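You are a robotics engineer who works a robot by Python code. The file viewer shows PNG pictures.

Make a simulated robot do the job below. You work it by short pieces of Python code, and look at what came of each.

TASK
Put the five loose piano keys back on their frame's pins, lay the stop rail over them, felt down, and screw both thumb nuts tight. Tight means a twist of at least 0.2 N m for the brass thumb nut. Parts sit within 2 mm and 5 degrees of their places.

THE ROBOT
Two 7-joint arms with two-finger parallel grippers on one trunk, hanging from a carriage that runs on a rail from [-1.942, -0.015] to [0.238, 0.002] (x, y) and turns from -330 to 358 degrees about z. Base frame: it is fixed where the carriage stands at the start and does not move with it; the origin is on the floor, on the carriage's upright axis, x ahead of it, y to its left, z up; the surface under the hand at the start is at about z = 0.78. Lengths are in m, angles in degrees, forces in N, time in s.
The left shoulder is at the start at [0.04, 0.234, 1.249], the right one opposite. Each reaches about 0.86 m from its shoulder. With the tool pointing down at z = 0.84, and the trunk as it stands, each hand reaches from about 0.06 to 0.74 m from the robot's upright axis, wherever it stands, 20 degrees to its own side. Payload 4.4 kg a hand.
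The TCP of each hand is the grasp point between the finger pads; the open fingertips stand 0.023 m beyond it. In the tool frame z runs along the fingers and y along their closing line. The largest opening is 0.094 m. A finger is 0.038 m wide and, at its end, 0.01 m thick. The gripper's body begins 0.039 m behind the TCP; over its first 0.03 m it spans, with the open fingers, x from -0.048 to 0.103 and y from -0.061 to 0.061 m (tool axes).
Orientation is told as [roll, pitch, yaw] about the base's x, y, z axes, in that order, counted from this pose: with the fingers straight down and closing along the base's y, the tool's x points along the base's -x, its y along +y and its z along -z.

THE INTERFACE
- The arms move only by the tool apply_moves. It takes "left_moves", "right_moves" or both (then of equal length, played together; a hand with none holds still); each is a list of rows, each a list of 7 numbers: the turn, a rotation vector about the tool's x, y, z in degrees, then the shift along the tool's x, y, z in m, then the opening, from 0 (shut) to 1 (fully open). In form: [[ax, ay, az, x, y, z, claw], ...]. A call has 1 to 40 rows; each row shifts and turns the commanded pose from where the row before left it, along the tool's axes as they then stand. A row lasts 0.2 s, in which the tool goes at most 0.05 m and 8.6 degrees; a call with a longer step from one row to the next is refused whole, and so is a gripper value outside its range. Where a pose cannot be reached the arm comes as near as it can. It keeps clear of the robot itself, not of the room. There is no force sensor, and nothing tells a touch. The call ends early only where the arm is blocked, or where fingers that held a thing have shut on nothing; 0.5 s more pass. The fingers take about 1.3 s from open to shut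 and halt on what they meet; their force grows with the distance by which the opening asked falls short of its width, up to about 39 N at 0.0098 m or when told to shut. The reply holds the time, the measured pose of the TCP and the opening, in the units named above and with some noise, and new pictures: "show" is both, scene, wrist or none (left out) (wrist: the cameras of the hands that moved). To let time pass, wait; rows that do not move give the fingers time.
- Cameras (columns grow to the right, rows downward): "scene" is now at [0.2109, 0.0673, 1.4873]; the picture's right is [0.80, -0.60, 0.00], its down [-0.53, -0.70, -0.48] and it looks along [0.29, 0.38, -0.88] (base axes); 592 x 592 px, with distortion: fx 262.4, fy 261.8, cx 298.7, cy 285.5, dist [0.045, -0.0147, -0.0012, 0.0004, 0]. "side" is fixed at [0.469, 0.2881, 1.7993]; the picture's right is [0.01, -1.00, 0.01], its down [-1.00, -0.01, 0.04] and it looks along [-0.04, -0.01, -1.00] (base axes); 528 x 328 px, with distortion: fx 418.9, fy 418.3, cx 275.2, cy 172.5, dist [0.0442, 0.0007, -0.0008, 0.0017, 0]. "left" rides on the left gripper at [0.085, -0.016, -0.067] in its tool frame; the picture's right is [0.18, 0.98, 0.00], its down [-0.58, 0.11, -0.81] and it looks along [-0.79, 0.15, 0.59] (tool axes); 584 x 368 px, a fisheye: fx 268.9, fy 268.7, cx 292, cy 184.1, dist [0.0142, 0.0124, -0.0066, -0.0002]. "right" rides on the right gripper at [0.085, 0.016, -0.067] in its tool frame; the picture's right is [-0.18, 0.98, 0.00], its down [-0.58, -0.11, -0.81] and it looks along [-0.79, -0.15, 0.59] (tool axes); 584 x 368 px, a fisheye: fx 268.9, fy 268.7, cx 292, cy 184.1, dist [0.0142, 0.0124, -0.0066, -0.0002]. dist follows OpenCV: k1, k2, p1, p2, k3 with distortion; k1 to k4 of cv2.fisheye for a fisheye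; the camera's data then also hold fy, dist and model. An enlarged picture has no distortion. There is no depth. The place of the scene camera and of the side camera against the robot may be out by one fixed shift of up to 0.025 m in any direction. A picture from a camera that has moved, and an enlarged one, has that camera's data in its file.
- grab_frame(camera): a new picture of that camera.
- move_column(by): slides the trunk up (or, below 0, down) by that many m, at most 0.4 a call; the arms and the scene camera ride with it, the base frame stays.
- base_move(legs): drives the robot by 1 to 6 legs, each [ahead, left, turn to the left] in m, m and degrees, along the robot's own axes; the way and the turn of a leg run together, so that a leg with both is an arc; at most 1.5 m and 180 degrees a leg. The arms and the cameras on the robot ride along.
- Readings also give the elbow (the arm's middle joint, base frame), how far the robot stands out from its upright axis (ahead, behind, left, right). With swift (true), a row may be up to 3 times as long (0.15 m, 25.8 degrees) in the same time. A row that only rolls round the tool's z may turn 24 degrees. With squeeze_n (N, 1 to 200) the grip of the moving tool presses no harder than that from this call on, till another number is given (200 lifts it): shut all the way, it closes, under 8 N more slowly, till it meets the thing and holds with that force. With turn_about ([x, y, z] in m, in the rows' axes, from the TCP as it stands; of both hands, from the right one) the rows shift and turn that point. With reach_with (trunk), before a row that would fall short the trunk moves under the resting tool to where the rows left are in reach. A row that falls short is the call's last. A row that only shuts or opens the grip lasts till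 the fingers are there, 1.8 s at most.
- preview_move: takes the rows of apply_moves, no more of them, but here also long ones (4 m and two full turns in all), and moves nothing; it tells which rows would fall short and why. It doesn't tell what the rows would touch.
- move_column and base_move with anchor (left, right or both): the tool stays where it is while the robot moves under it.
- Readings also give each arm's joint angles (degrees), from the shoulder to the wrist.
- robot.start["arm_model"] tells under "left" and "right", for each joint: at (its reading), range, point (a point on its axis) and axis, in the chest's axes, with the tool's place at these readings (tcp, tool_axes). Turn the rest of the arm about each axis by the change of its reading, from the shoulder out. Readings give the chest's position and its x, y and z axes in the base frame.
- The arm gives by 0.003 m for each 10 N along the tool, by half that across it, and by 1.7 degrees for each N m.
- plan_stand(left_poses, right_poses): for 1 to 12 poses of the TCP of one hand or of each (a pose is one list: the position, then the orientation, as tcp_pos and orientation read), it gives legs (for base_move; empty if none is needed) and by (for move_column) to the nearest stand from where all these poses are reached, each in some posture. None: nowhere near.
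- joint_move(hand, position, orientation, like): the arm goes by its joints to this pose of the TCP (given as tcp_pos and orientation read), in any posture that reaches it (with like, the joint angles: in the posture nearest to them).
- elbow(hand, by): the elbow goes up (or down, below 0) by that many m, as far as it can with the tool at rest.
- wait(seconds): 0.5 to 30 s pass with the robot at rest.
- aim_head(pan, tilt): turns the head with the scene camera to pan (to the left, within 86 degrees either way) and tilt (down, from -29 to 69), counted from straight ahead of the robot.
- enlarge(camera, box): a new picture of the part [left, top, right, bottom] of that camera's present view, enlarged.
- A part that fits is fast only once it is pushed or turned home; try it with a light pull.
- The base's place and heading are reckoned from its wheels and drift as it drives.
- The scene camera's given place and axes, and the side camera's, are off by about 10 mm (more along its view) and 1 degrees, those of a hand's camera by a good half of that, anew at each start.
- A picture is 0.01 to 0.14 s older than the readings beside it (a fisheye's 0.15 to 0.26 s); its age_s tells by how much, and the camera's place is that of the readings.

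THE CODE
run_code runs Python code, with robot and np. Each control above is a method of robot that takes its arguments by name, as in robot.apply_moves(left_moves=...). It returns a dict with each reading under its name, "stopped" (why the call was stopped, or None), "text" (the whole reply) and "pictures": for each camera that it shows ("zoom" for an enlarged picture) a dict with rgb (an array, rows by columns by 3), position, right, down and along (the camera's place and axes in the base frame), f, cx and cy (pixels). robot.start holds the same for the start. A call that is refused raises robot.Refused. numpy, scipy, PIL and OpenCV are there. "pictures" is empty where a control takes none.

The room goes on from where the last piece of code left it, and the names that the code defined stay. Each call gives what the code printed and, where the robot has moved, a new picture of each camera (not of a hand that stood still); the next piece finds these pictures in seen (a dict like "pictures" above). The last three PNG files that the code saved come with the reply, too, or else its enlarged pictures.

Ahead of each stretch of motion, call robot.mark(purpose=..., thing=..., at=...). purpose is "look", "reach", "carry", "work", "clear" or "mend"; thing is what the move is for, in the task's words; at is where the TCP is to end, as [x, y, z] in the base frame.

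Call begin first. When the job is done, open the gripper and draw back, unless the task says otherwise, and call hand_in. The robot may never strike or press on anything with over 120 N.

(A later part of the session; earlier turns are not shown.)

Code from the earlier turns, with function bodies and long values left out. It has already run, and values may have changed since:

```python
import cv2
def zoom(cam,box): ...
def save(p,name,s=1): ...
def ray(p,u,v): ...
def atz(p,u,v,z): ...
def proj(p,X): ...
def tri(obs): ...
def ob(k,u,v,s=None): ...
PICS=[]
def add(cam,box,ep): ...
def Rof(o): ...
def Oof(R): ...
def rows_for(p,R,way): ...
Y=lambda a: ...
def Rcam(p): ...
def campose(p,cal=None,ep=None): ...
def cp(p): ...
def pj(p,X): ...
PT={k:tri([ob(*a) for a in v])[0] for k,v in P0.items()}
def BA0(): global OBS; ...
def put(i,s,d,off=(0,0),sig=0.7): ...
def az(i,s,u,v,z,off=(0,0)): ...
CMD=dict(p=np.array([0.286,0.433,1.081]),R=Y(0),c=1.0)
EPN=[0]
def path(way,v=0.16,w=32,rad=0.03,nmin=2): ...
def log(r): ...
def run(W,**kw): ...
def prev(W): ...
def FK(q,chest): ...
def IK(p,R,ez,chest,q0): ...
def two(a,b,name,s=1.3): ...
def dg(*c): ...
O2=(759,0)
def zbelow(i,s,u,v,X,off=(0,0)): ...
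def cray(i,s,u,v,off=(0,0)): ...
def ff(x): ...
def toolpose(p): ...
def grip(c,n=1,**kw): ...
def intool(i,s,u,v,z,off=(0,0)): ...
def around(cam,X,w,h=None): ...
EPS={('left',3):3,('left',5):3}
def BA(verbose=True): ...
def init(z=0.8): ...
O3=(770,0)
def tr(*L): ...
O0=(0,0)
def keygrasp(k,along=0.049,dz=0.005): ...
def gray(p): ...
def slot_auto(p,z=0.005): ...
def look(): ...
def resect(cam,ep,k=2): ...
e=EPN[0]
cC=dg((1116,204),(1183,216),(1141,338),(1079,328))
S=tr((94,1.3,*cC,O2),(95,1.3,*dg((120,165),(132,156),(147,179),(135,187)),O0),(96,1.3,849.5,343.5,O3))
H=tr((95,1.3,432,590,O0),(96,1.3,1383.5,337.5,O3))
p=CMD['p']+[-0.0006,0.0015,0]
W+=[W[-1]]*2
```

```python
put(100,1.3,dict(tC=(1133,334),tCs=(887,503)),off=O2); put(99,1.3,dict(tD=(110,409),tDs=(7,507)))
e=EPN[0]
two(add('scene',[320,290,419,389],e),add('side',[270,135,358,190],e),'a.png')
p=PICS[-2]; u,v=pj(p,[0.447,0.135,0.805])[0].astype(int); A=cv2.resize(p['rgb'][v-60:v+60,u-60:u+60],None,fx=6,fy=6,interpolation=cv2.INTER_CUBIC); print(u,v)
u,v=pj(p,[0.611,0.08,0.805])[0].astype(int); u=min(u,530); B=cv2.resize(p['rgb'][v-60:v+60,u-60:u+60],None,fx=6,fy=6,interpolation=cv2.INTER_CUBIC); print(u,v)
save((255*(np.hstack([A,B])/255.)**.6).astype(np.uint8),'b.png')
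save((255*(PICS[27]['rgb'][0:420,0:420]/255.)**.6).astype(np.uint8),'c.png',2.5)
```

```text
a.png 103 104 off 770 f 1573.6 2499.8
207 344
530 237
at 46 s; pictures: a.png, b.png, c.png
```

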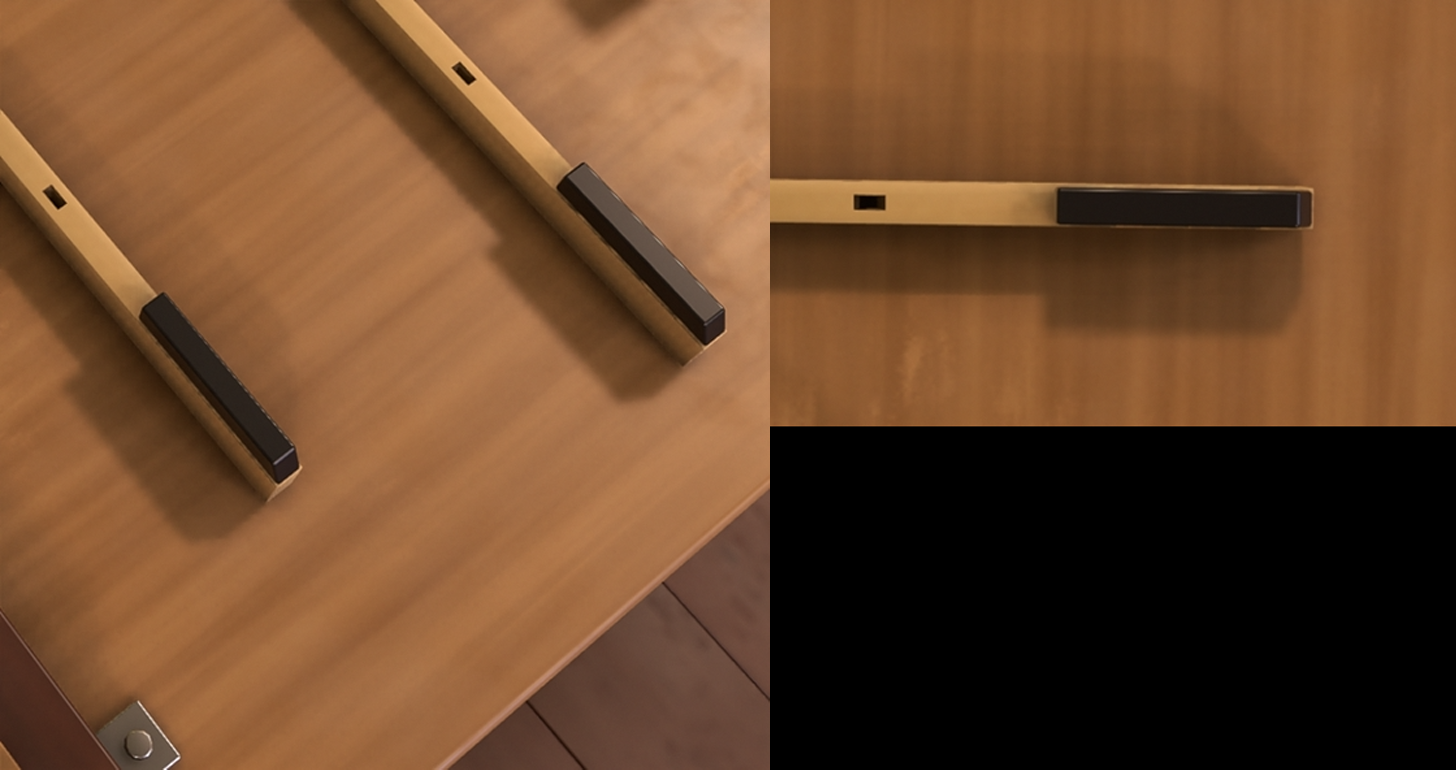

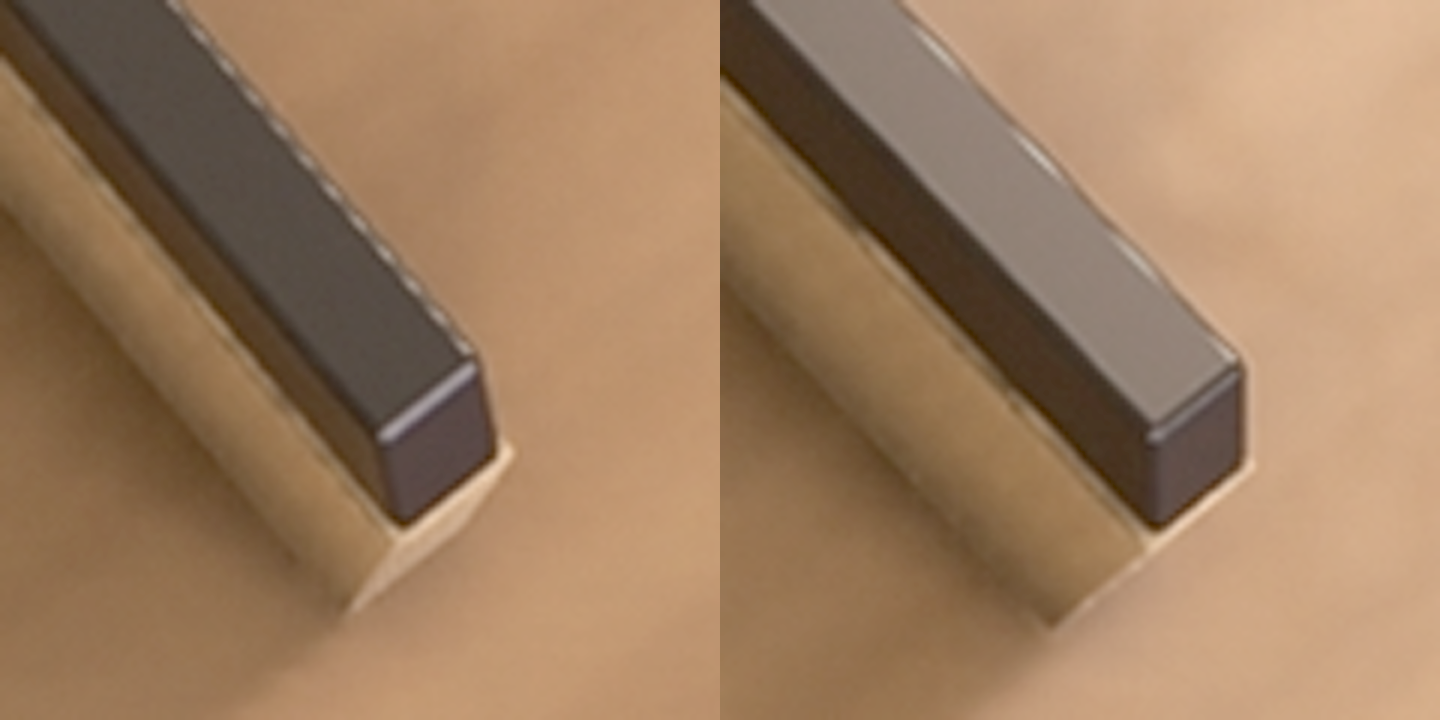

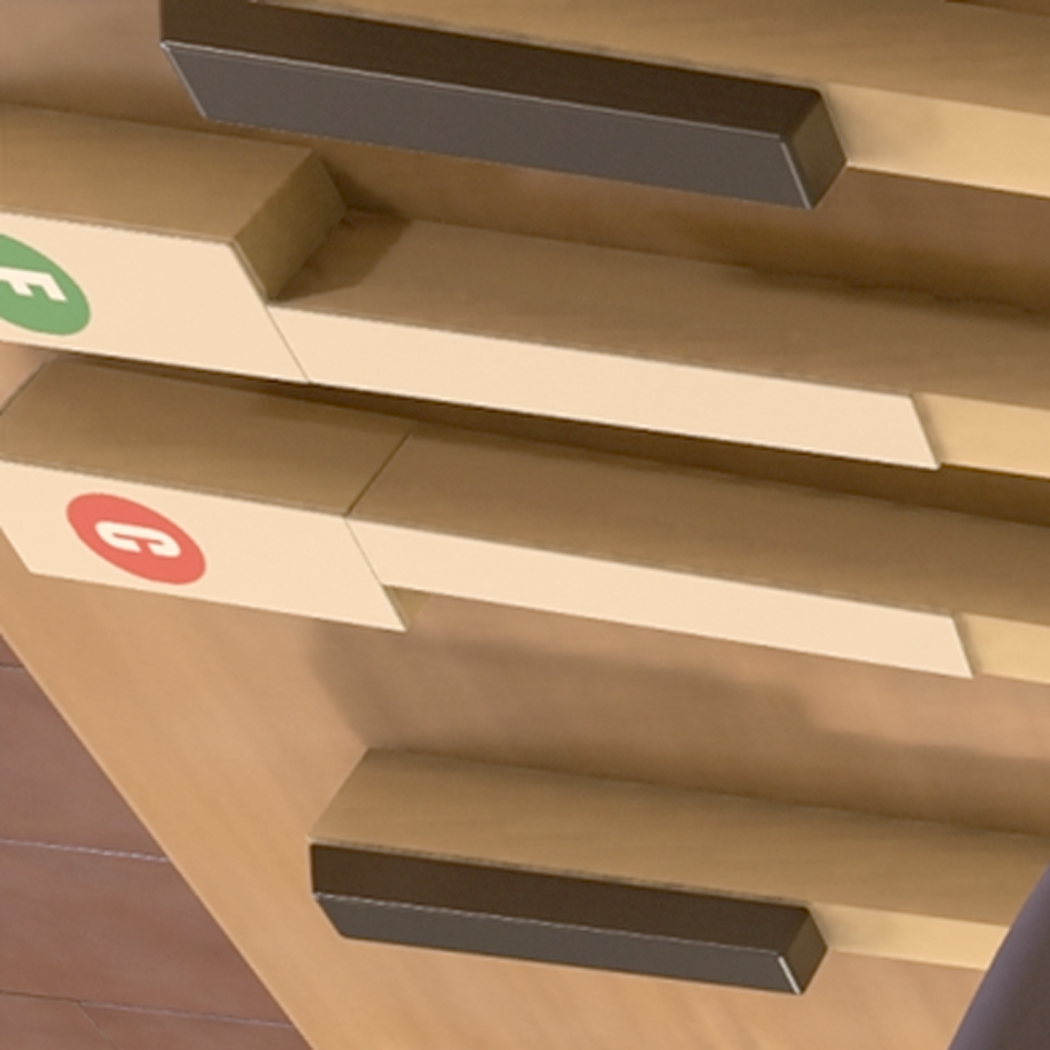

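```python
zt=PT['slB1'][2]
b1=az(27,2.5,820,90,zt); b2=az(27,2.5,848,162,zt); print('cap base back',b1,b2)
print('top',tr((27,2.5,782,138,O0),(7,1.7,135,331,O0)),tr((27,2.5,811,209,O0),(7,1.7,161,313,O0)),tr((27,2.5,163,43,O0),(7,1.7,317,549,O0)),tr((27,2.5,207,119,O0),(7,1.7,346,527,O0)))
print(zbelow(27,2.5,796,174,(b1+b2)/2),PT['slB1'],PT['slB2'],az(27,2.5,808,908,zt),az(27,2.5,829,948,zt))
print('B1 front',az(104,1.3,1314,208,zt,O3),az(104,1.3,870,202.5,zt,O3))
p=CMD['p']
for yw in(90,-90):
    Wp=[([p[0],p[1],0.9],CMD['R'],.2),([0.35,0.23,0.9],Y((yw+90)/2),.2),([0.449,0.185,0.87],Y(yw),.2)]+[(q,Y(yw),.2) for q in([0.449,0.185,0.826],[0.449,0.185,0.88],[0.36,0.17,0.93],[0.276,0.167,0.93],[0.276,0.167,0.867],[0.276,0.167,0.91],[0.614,0.127,0.87],[0.614,0.127,0.826],[0.614,0.127,0.88],[0.36,0.17,0.93],[0.247,0.167,0.93],[0.247,0.167,0.867])]
    prev(Wp)
```

```text
cap base back [0.4425 0.2024 0.7988] [0.453  0.2024 0.7988]
top (array([0.4428, 0.2023, 0.8104]), [np.float64(0.0005180354887489267), np.float64(0.0005180354887487332)]) (array([0.4523, 0.2023, 0.8105]), [np.float64(0.0001229043755538197), np.float64(0.00012290437555373138)]) (array([0.4427, 0.1299, 0.8098]), [np.float64(4.312139676047022e-05), np.float64(4.312139676041034e-05)]) (array([0.4529, 0.1299, 0.8098]), [np.float64(0.00023095511144121563), np.float64(0.0002309551114411804)])
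[0.4475 0.2021 0.8103] [0.4474 0.2593 0.7988] [0.6133 0.2035 0.7988] [0.6078 0.1468 0.7988] [0.618  0.1469 0.7988]
B1 front [0.4474 0.1228 0.7988] [0.4469 0.2587 0.7988]
every row is in reach
every row is in reach
at 46 s; pictures: scene, side
```

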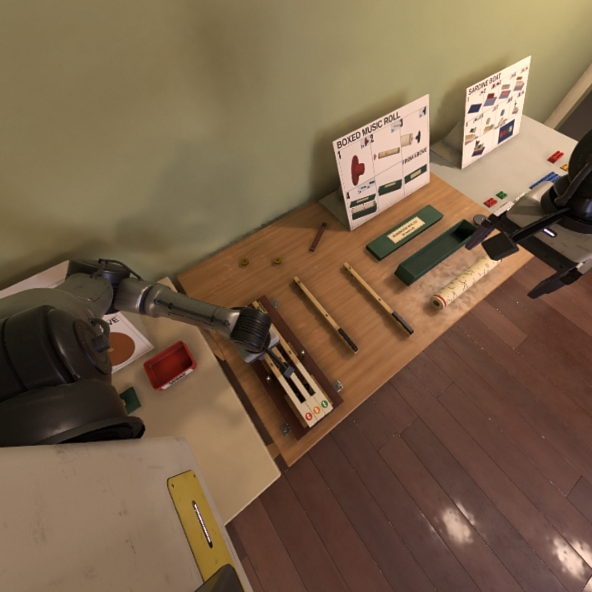

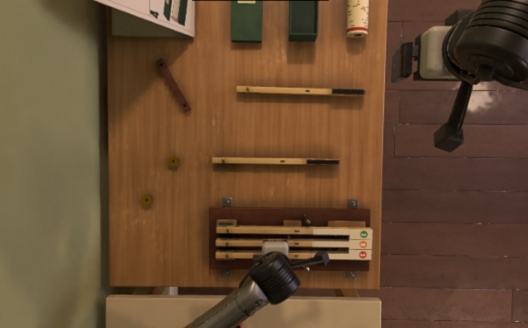

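```python
p=CMD['p']
robot.mark(purpose='clear',thing='piano key C',at=[float(p[0]),float(p[1]),0.9])
grip(0.185)
g,yw=keygrasp('B1',-0.077,0.0245); g=g+[-0.0004,0,0]
W=path([([p[0],p[1],0.902],CMD['R'],.185),([g[0],g[1],0.88],Y(yw),.27),(g,Y(yw),.27)],v=0.13,rad=0.022); W+=[W[-1]]*2; print(g,yw,len(W))
prev(W)
robot.mark(purpose='reach',thing='first black piano key',at=g.tolist())
run(W); look()
```

```text
ep 23 t 46.5 stopped None tcp [0.233, 0.2738, 0.8457] [-0.2, 0.0, 90.6] gap 0.0171 cmd [0.2327 0.2743 0.846 ] [ 0.    0.   90.52] 
  q [-9.8, 52.4, -37.3, 129.7, 31.2, -85.1, 143.3] elbow [0.0217, 0.5212, 1.0598] chest [-0.0003, -0.0005, 1.3051]
{"left joints allow a turn about the tool's z of": [360.0, -100.0]}
[0.4492 0.182  0.8255] 90.15347524877463 17
every row is in reach
ep 24 t 50.1 stopped None tcp [0.4492, 0.1819, 0.8252] [-0.1, 0.3, 90.3] gap 0.0256 cmd [0.4492 0.182  0.8255] [ 0.    0.   90.15] 
  q [22.1, 26.7, -43.6, 95.0, 34.3, -93.0, 131.2] elbow [0.1908, 0.3821, 0.9944] chest [-0.0002, 0.0004, 1.3042]
{"left joints allow a turn about the tool's z of": [340.0, -80.0]}
a.png 105 106 off 759 f 471.3 897.8
b.png 107 108 off 770 f 1573.6 2499.8
at 50 s; pictures: scene, left, side, a.png, b.png
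```

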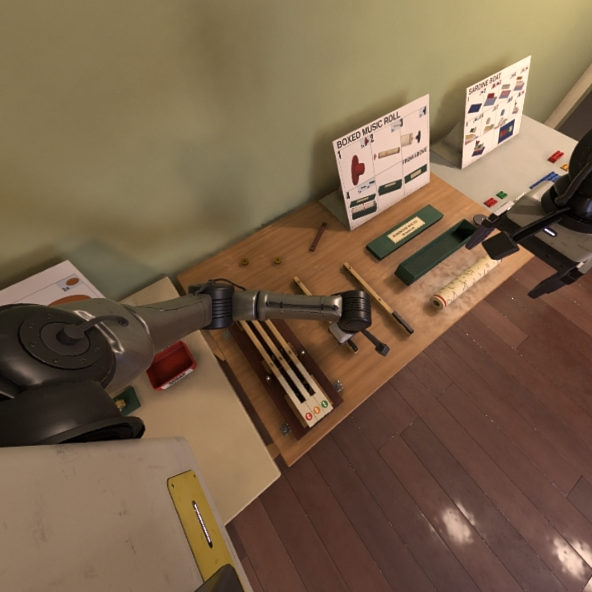

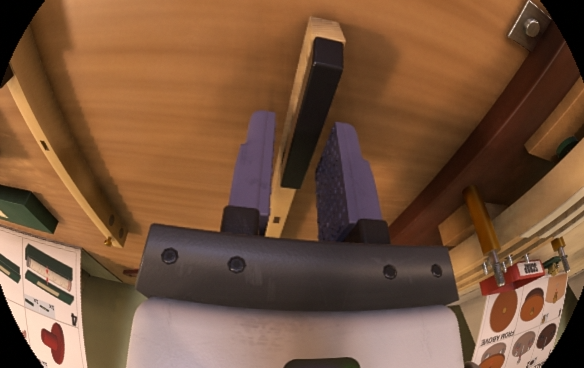

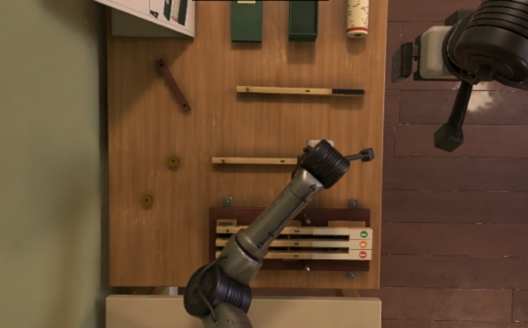

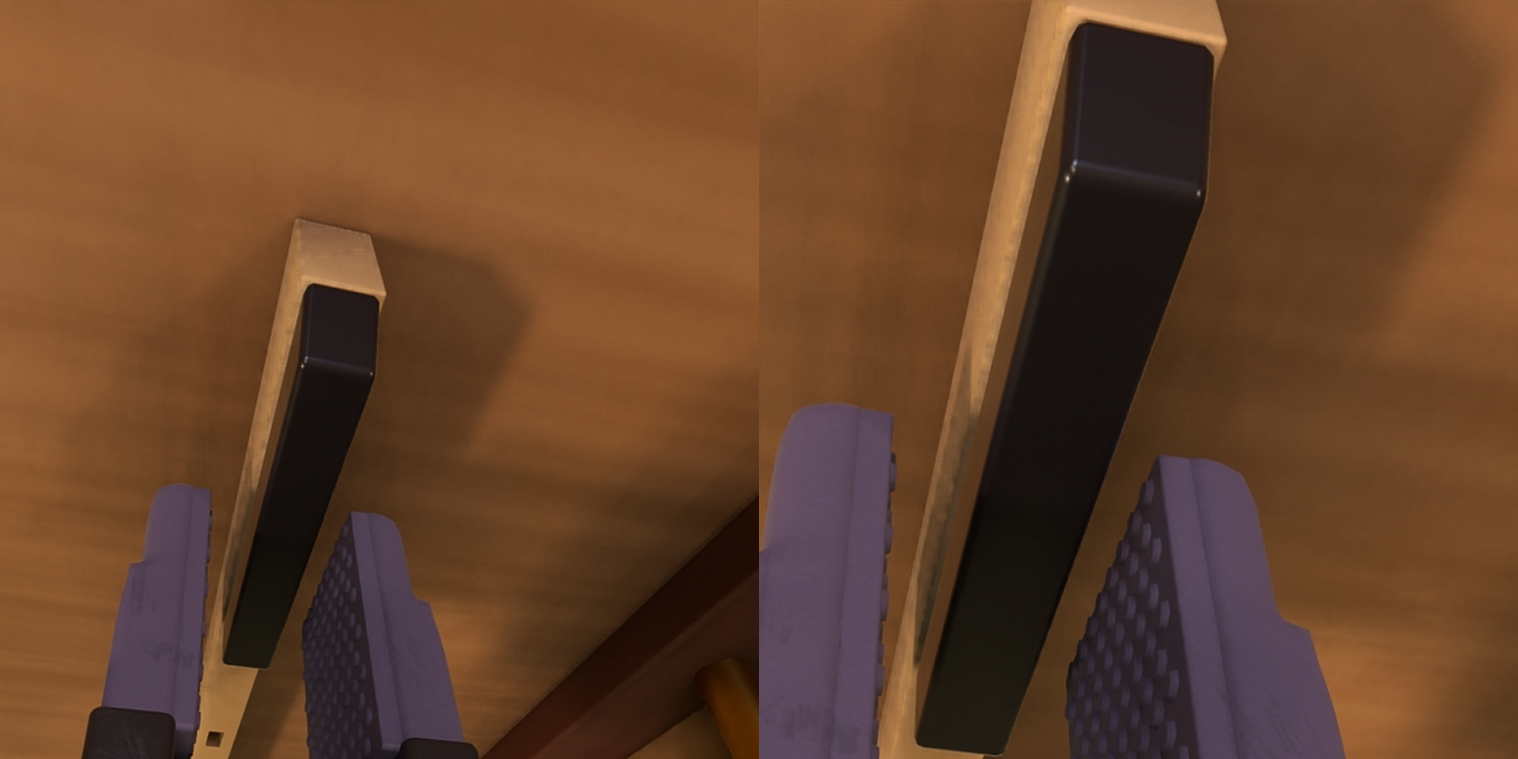

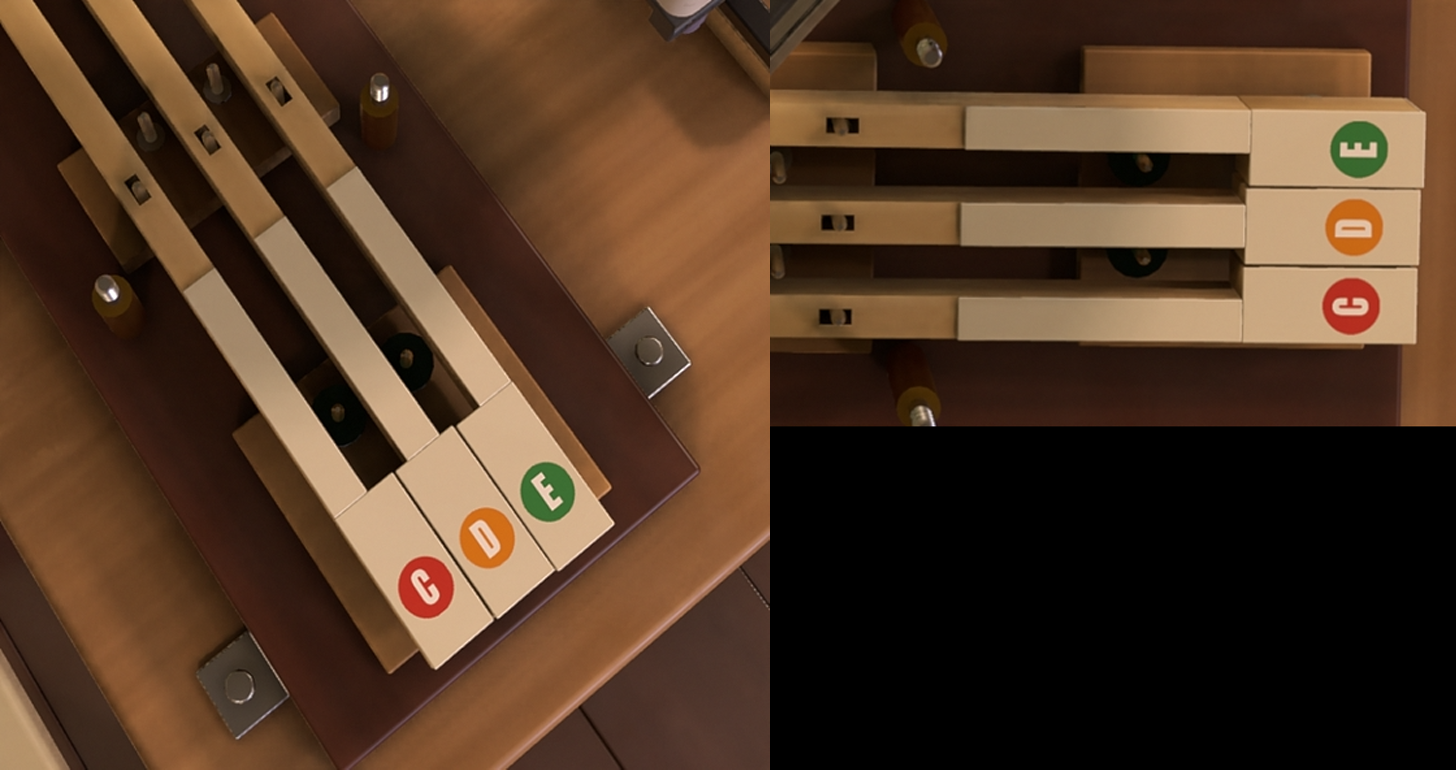

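```python
for z in(0.023,0.0245,0.026):
    a,b,c=intool(105,1.3,302,278,z),intool(105,1.3,386,293,z),intool(105,1.3,214,739,z); print(z,a,b,c,np.linalg.norm((a+b)/2-c))
grip(0.0,2)
def lookb():
    e=EPN[0]; return add('left',[230,0,400,140],e),add('left',[240,130,350,240],e)
a1,a2=lookb()
W=path([(CMD['p']+[0,0,0.02],CMD['R'],0)],v=0.04); W+=[W[-1]]*2
robot.mark(purpose='carry',thing='first black piano key',at=[0.276,0.166,0.868])
run(W)
b1,b2=lookb(); two(a1,b1,'a.png'); two(a2,b2,'b.png')
two(around('scene',[0.447,0.40,0.81],99),add('side',[200,135,288,190],EPN[0]),'c.png')
```

```text
0.023 [ 0.0579 -0.006   0.023 ] [0.0581 0.0064 0.023 ] [-0.0778  0.      0.023 ] 0.13578569258256606
0.0245 [ 0.0573 -0.0057  0.0245] [0.0576 0.0068 0.0245] [-0.0805  0.0003  0.0245] 0.13795248554930917
0.026 [ 0.0567 -0.0055  0.026 ] [0.057  0.0072 0.026 ] [-0.0833  0.0006  0.026 ] 0.1401192785160522
ep 25 t 51.1 stopped None tcp [0.4491, 0.1819, 0.8253] [-0.1, 0.3, 90.3] gap 0.0106 cmd [0.4492 0.182  0.8255] [ 0.    0.   90.15] 
  q [22.1, 26.7, -43.6, 95.0, 34.3, -93.1, 131.3] elbow [0.1908, 0.3821, 0.9944] chest [-0.0002, 0.0004, 1.3042]
{"left joints allow a turn about the tool's z of": [340.0, -80.0]}
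ep 26 t 52.6 stopped None tcp [0.4496, 0.1814, 0.8465] [-0.1, 0.0, 90.4] gap 0.0106 cmd [0.4492 0.182  0.8455] [ 0.    0.   90.15] 
  q [23.3, 27.5, -43.9, 98.0, 35.7, -96.0, 132.9] elbow [0.194, 0.3864, 0.9989] chest [-0.0003, 0.0004, 1.3037]
{"left joints allow a turn about the tool's z of": [330.0, -80.0]}
a.png 109 111 off 759 f 746.0 746.0
b.png 110 112 off 759 f 1384.6 1384.6
c.png 113 114 off 770 f 1568.3 2499.8
at 53 s; pictures: scene, left, side, a.png, b.png, c.png
```

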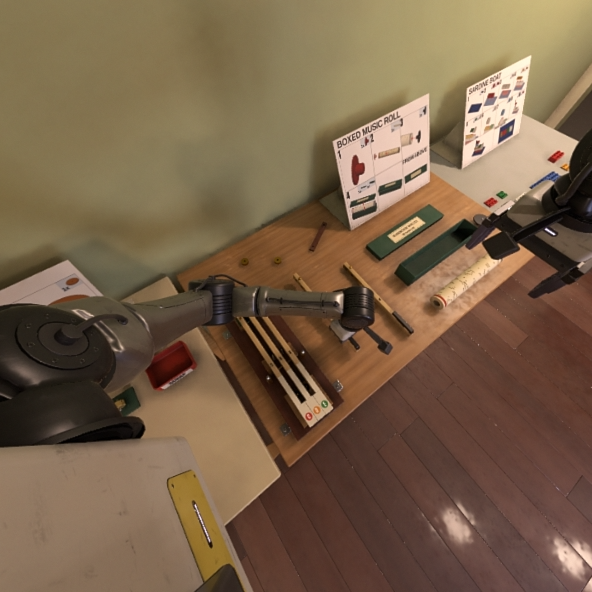

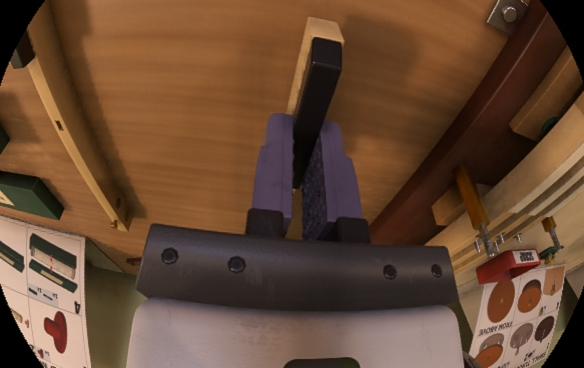

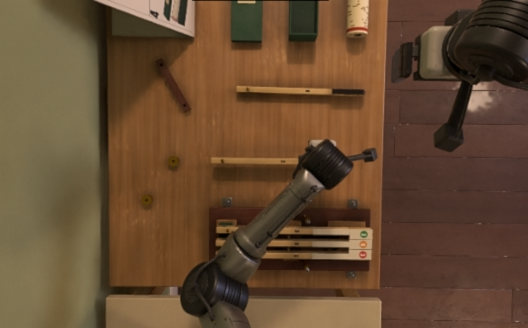

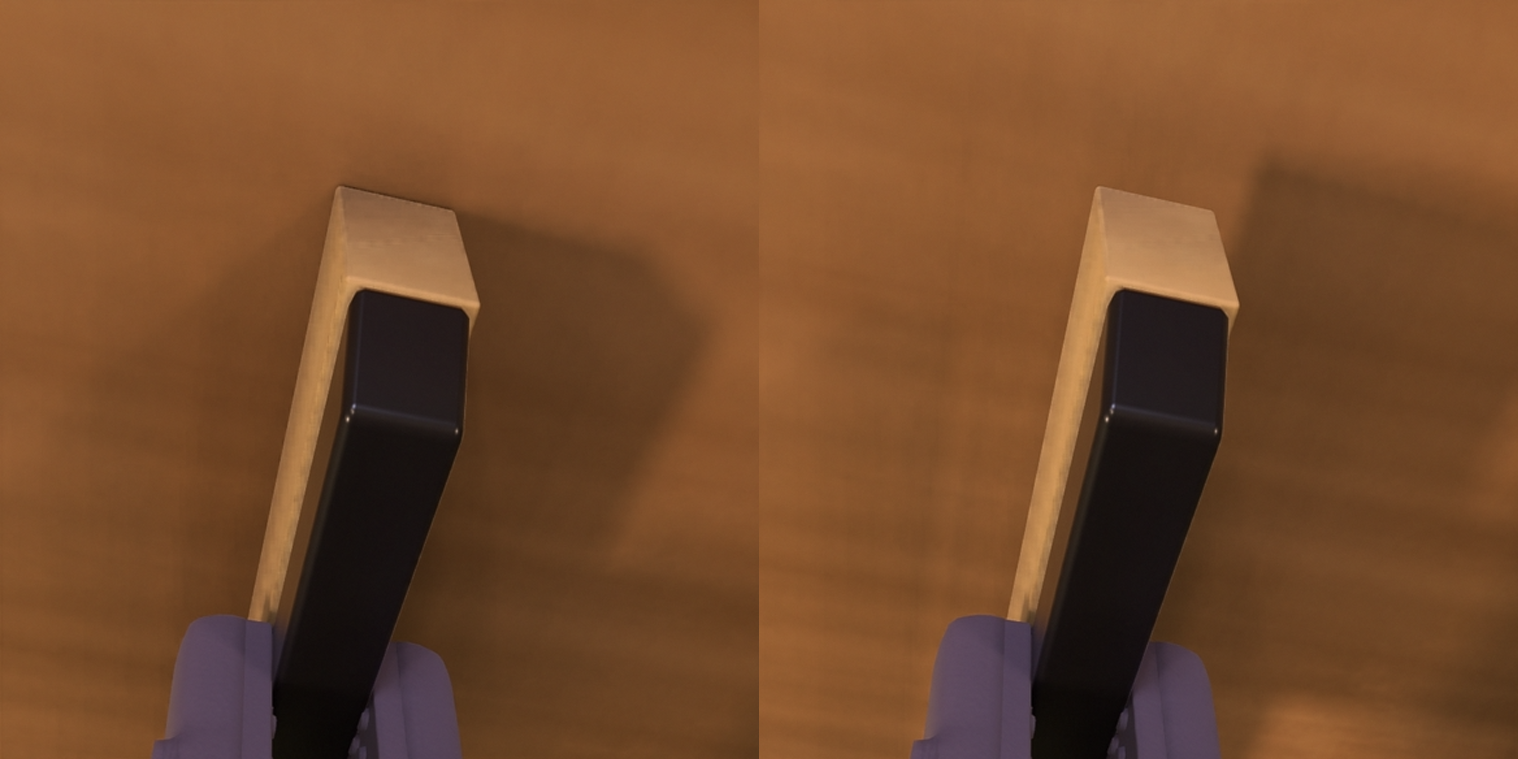

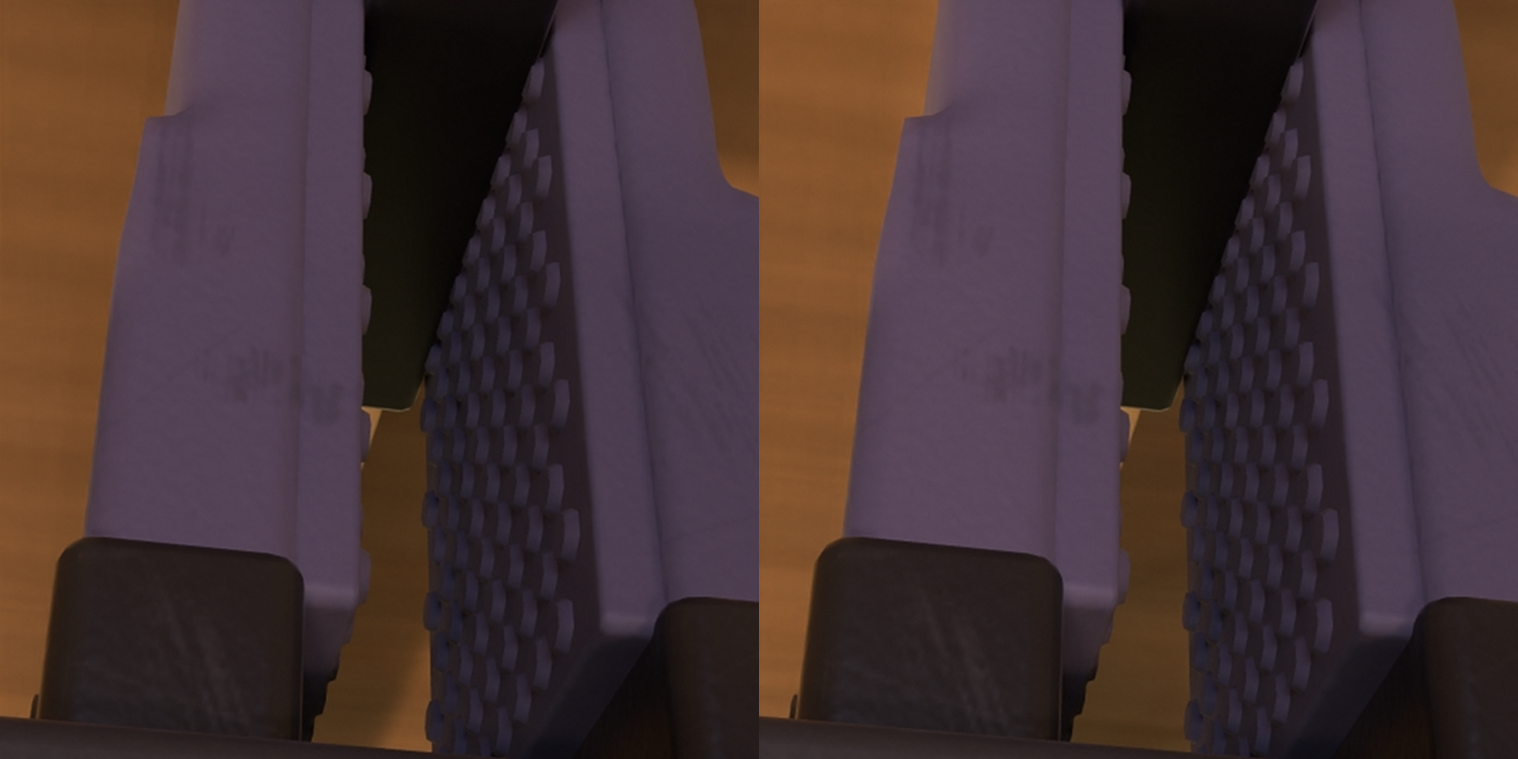

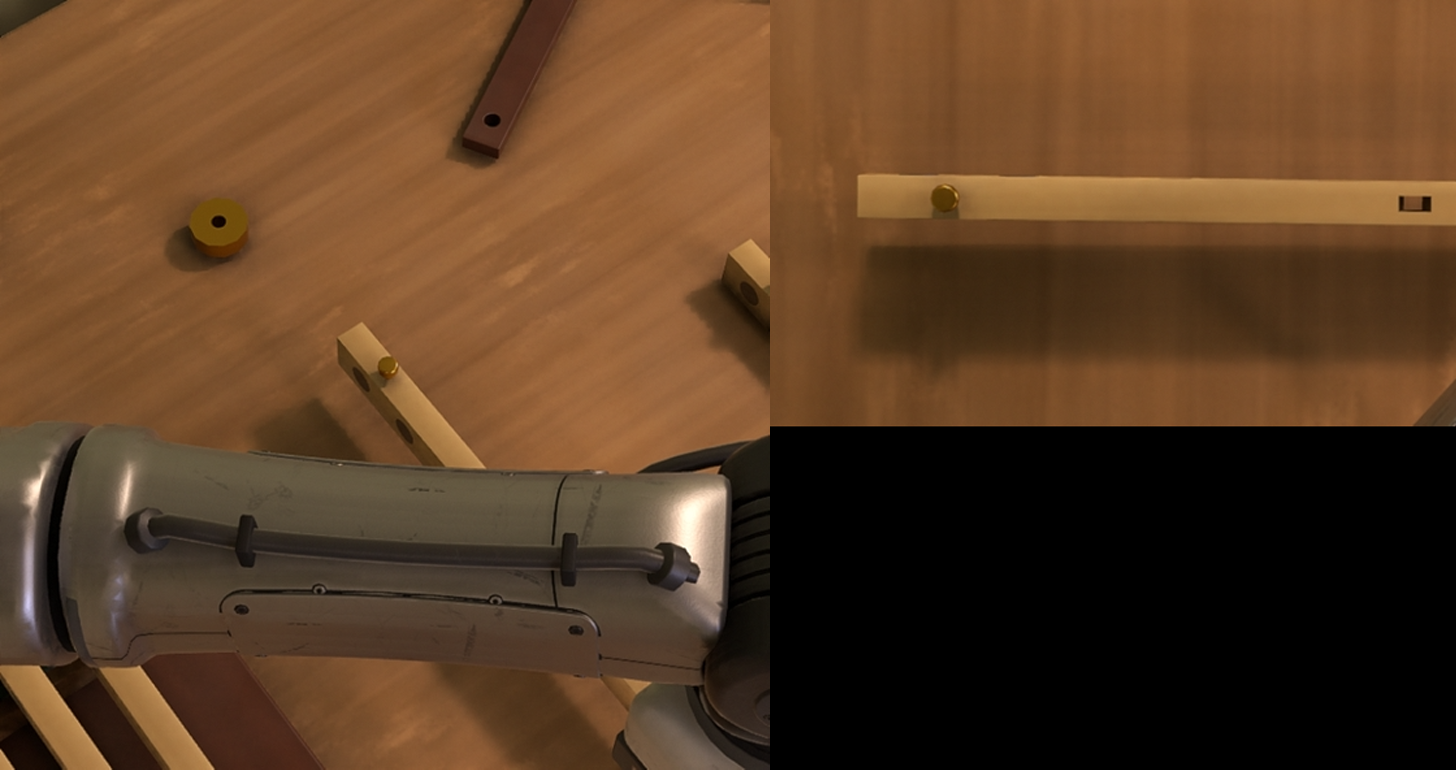

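```python
print(tr((113,1.3,349.5,331,O0),(114,1.3,858,196,O3)))
tg=np.array([0.2759,0.166,0.9005]); p=CMD['p']
W=path([([p[0]-0.005,p[1],0.875],CMD['R'],0),([0.36,tg[1],0.929],Y(90.3),0),([tg[0],tg[1],0.929],Y(90.3),0),(tg,Y(90.3),0)],v=0.08,rad=0.018); W+=[W[-1]]*2; print(len(W),tg)
prev(W)
run(W)
def lookk():
    e=EPN[0]
    two(add('left',[150,0,480,200],e),add('left',[230,0,400,140],e),'a.png')
    two(add('side',[205,212,293,267],e),add('side',[288,215,376,270],e),'b.png',1.45)
    two(add('scene',[212,280,311,379],e),add('left',[180,150,460,250],e),'c.png')
lookk()
```

```text
(array([0.4468, 0.4246, 0.8203]), [np.float64(0.00018181618388971195), np.float64(0.00018181618388966774)])
19 [0.2759 0.166  0.9005]
every row is in reach
ep 27 t 56.5 stopped None tcp [0.2746, 0.1655, 0.9002] [0.0, 0.0, 90.4] gap 0.0106 cmd [0.2759 0.166  0.9005] [ 0.   0.  90.3] 
  q [6.9, 35.3, -46.0, 132.0, 30.4, -107.3, 150.0] elbow [0.0998, 0.4344, 0.9931] chest [-0.0002, 0.0004, 1.3041]
{"left joints allow a turn about the tool's z of": [360.0, -40.0]}
a.png 115 116 off 759 f 339.2 746.0
b.png 117 118 off 766 f 2503.7 2499.8
c.png 119 120 off 770 f 1572.3 494.3
at 57 s; pictures: scene, left, side, a.png, b.png, c.png
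```

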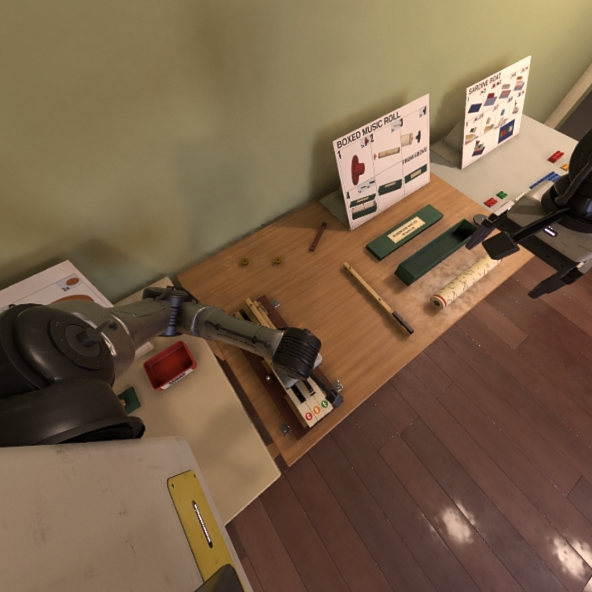

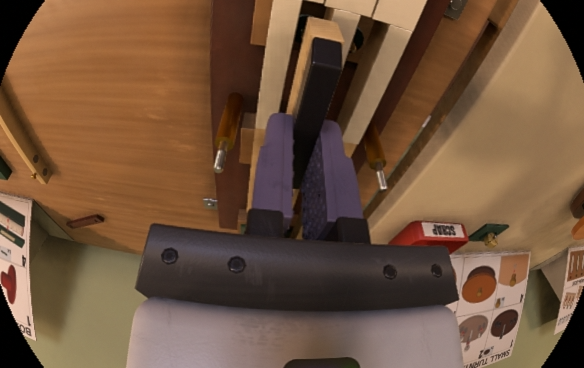

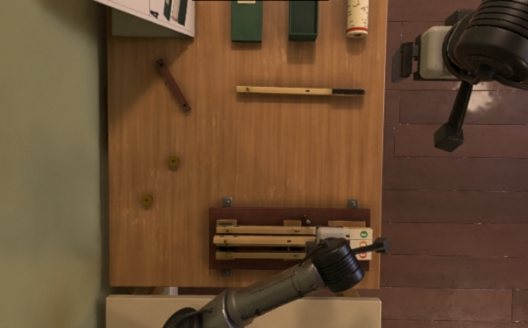

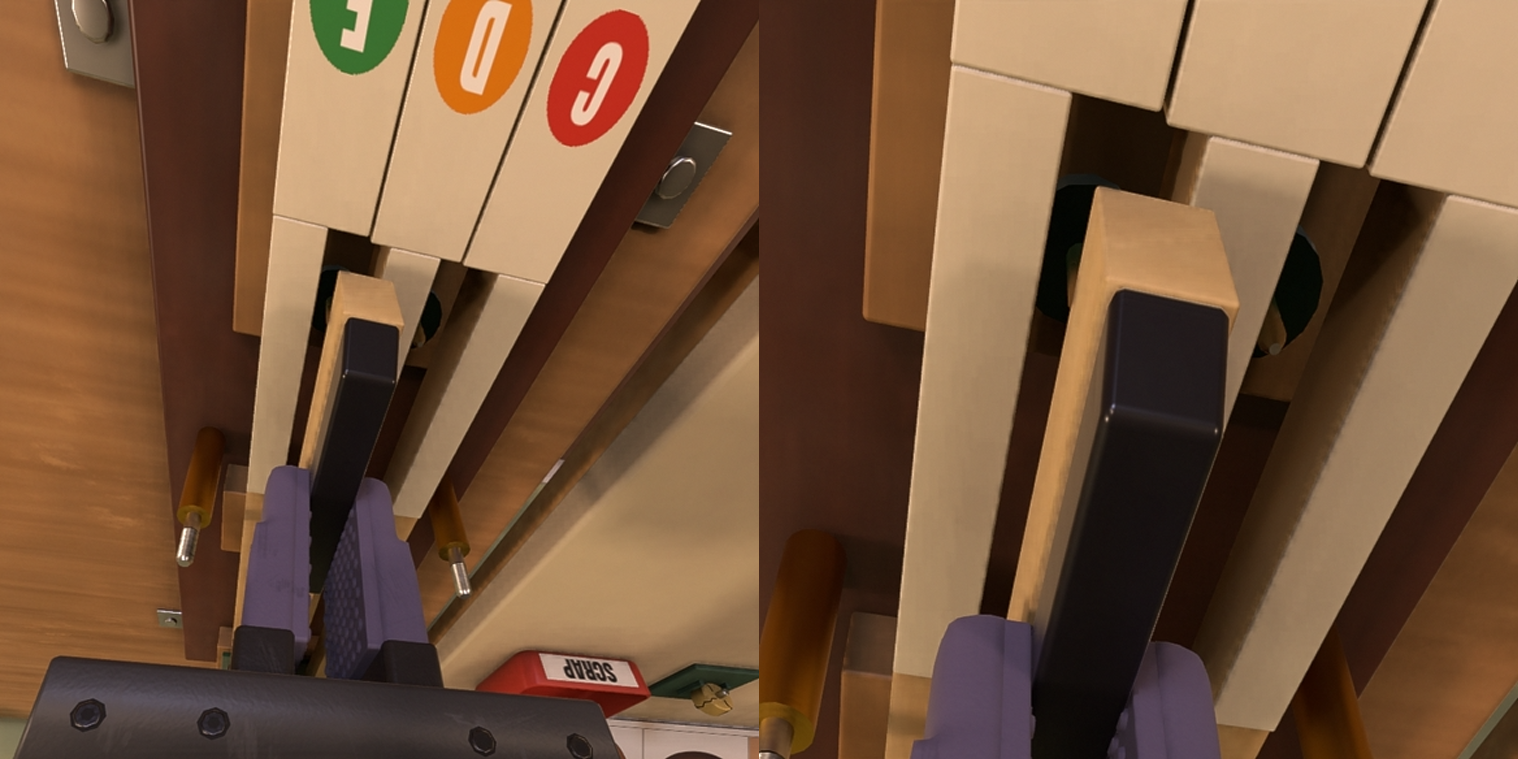

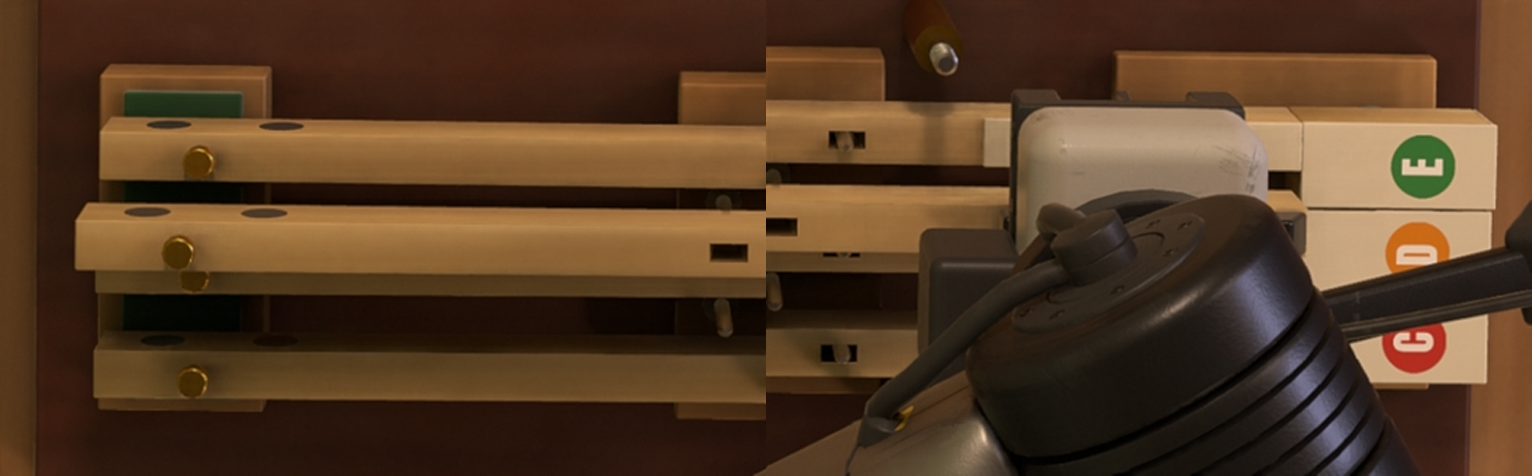

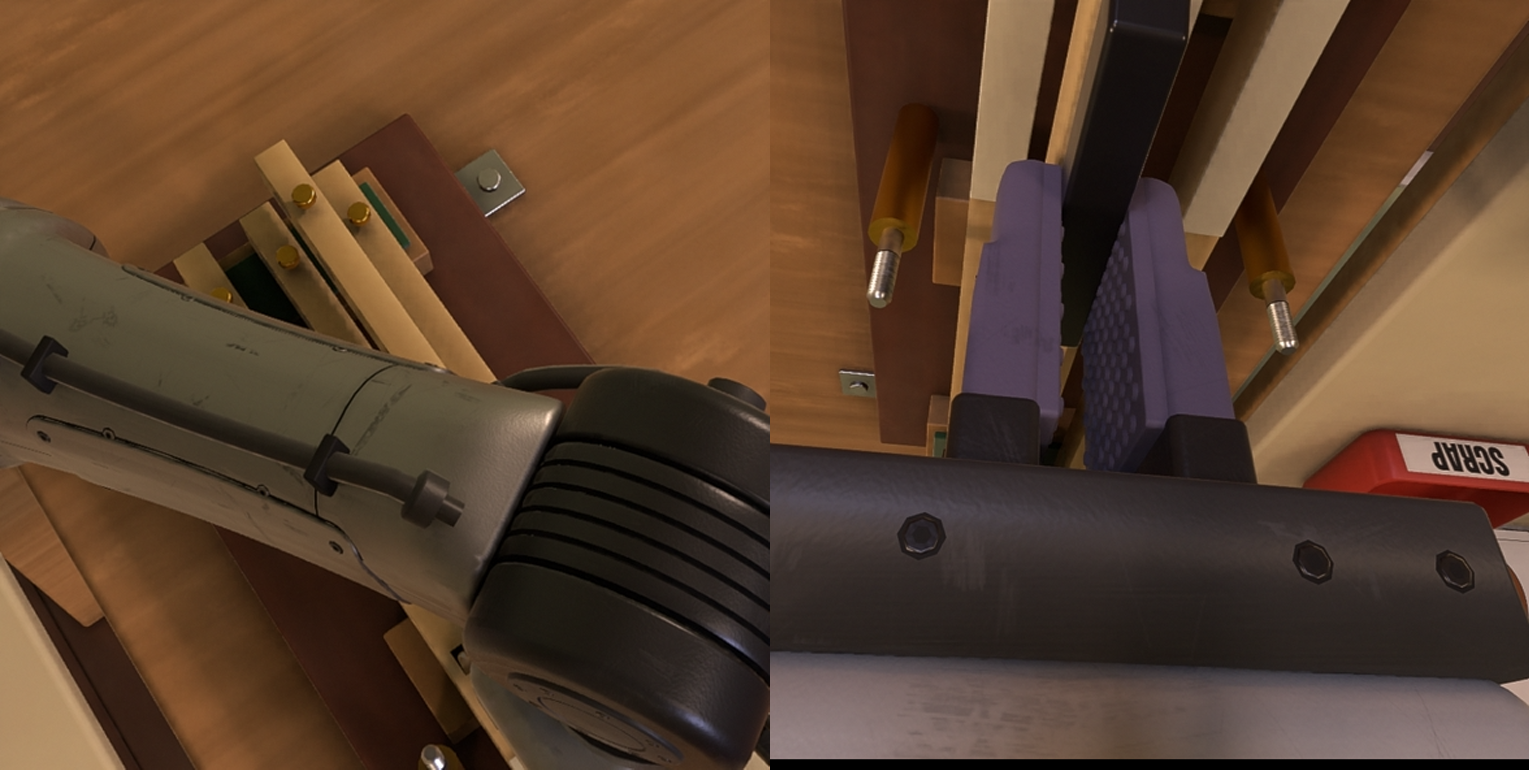

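```python
def scale_ref():
    for k,a,b in(('nE',(480,405),(1249,153)),('nEo',(511,381),(1250,110)),('nDp',(439,434),(1245,204)),('nDm',(407,460),(1245,247)),('nC',(366,492),(1242,300))):
        PT[k]=az(108,1.3,*b,0.8422,O3); print(k,PT[k],tr((107,1.3,*a,O0),(108,1.3,*b,O3))[0])
scale_ref()
put(116,1.3,dict(nE=(1071,93),nDp=(1212,137),nDm=(1318,159),nC=(1449,195),nEo=(951,64),ftCs=(1274,349)),off=O2,sig=2)
put(120,1.3,dict(studP=(878,301),studM=(1289,349)),off=O3,sig=1)
resect('left',27)
t,R=toolpose(PICS[116]); print(t,Oof(R))
B=tr((119,1.3,269.5,149,O0),(117,1.45,76,244,O0)); print('back',B)
print('E back +x',tr((119,1.3,339,160,O0),(117,1.45,100,131,O0)),'D back -x',tr((119,1.3,240,221,O0),(117,1.45,95,293,O0)))
for z in(0.873,0.875):
    print(z,'slot',az(117,1.45,728.5,252.5,z),'back',az(117,1.45,76,244,z),'front',(az(116,1.3,1105,278,z,O2)+az(116,1.3,1240,305,z,O2))/2)
print('slot by hand',t+R@[-0.078,-0.0002,0.0232],'pins',PT['tDs'],PT['ftDs'],'side check tCs',az(117,1.45,726,333,0.847),PT['tCs'])
print('gap at back',az(117,1.45,99,180,0.84),az(117,1.45,95,293,0.84),az(117,1.45,94,347,0.84),az(117,1.45,100,131,0.84))
```

```text
nE [0.2819 0.104  0.8422] [0.282  0.1039 0.8425]
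nEo [0.2947 0.104  0.8422] [0.2946 0.1037 0.8414]
nDp [0.2667 0.1048 0.8422] [0.2665 0.1047 0.8415]
nDm [0.2538 0.1045 0.8422] [0.2537 0.1045 0.842 ]
nC [0.238  0.105  0.8422] [0.2378 0.1048 0.8413]
resect left 27 [-0.15  0.1  -0.09] [-0.86  0.59  0.2 ] max 2.1
[0.2718 0.166  0.8969] [ 0.0986  0.1348 90.2047]
back (array([0.272 , 0.4092, 0.8759]), [np.float64(0.0004362565853596173), np.float64(0.00043625658535957585)])
E back +x (array([0.2945, 0.4083, 0.8396]), [np.float64(0.00041652297604079556), np.float64(0.0004165229760407659)]) D back -x (array([0.2513, 0.4092, 0.8391]), [np.float64(0.0006080854821564098), np.float64(0.0006080854821565333)])
0.873 slot [0.2714 0.2432 0.873 ] back [0.2711 0.4099 0.873 ] front [0.2721 0.1085 0.873 ]
0.875 slot [0.2718 0.2433 0.875 ] back [0.2715 0.4096 0.875 ] front [0.2725 0.1078 0.875 ]
slot by hand [0.2717 0.244  0.8735] pins [0.2736 0.2428 0.8471] [0.2738 0.1314 0.8228] side check tCs [0.2445 0.2424 0.847 ] [0.2454 0.2427 0.847 ]
gap at back [0.2812 0.4086 0.84  ] [0.251  0.4094 0.84  ] [0.2366 0.4096 0.84  ] [0.2943 0.4085 0.84  ]
at 57 s; pictures: none, as the robot has not moved
```

```python
p=CMD['p']+[0.0016,-0.0007,0]
W=path([(p+[0,0,-0.001],Y(90.35),0),(p+[0,0,-0.0315],Y(90.35),0)],v=0.018,rad=0.001); W+=[W[-1]]*2; print(len(W))
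run(W); lookk()
```

```text
13
ep 28 t 59.6 stopped None tcp [0.2767, 0.1656, 0.8686] [0.0, 0.0, 90.4] gap 0.0106 cmd [0.2775 0.1653 0.869 ] [ 0.    0.   90.35] 
  q [5.3, 35.1, -47.0, 127.4, 28.0, -102.3, 148.0] elbow [0.0893, 0.4303, 0.9872] chest [-0.0004, 0.0003, 1.3041]
{"left joints allow a turn about the tool's z of": [360.0, -80.0]}
a.png 121 122 off 759 f 339.2 746.0
b.png 123 124 off 766 f 2503.7 2499.8
c.png 125 126 off 770 f 1572.3 494.3
at 60 s; pictures: scene, left, side, a.png, b.png, c.png
```

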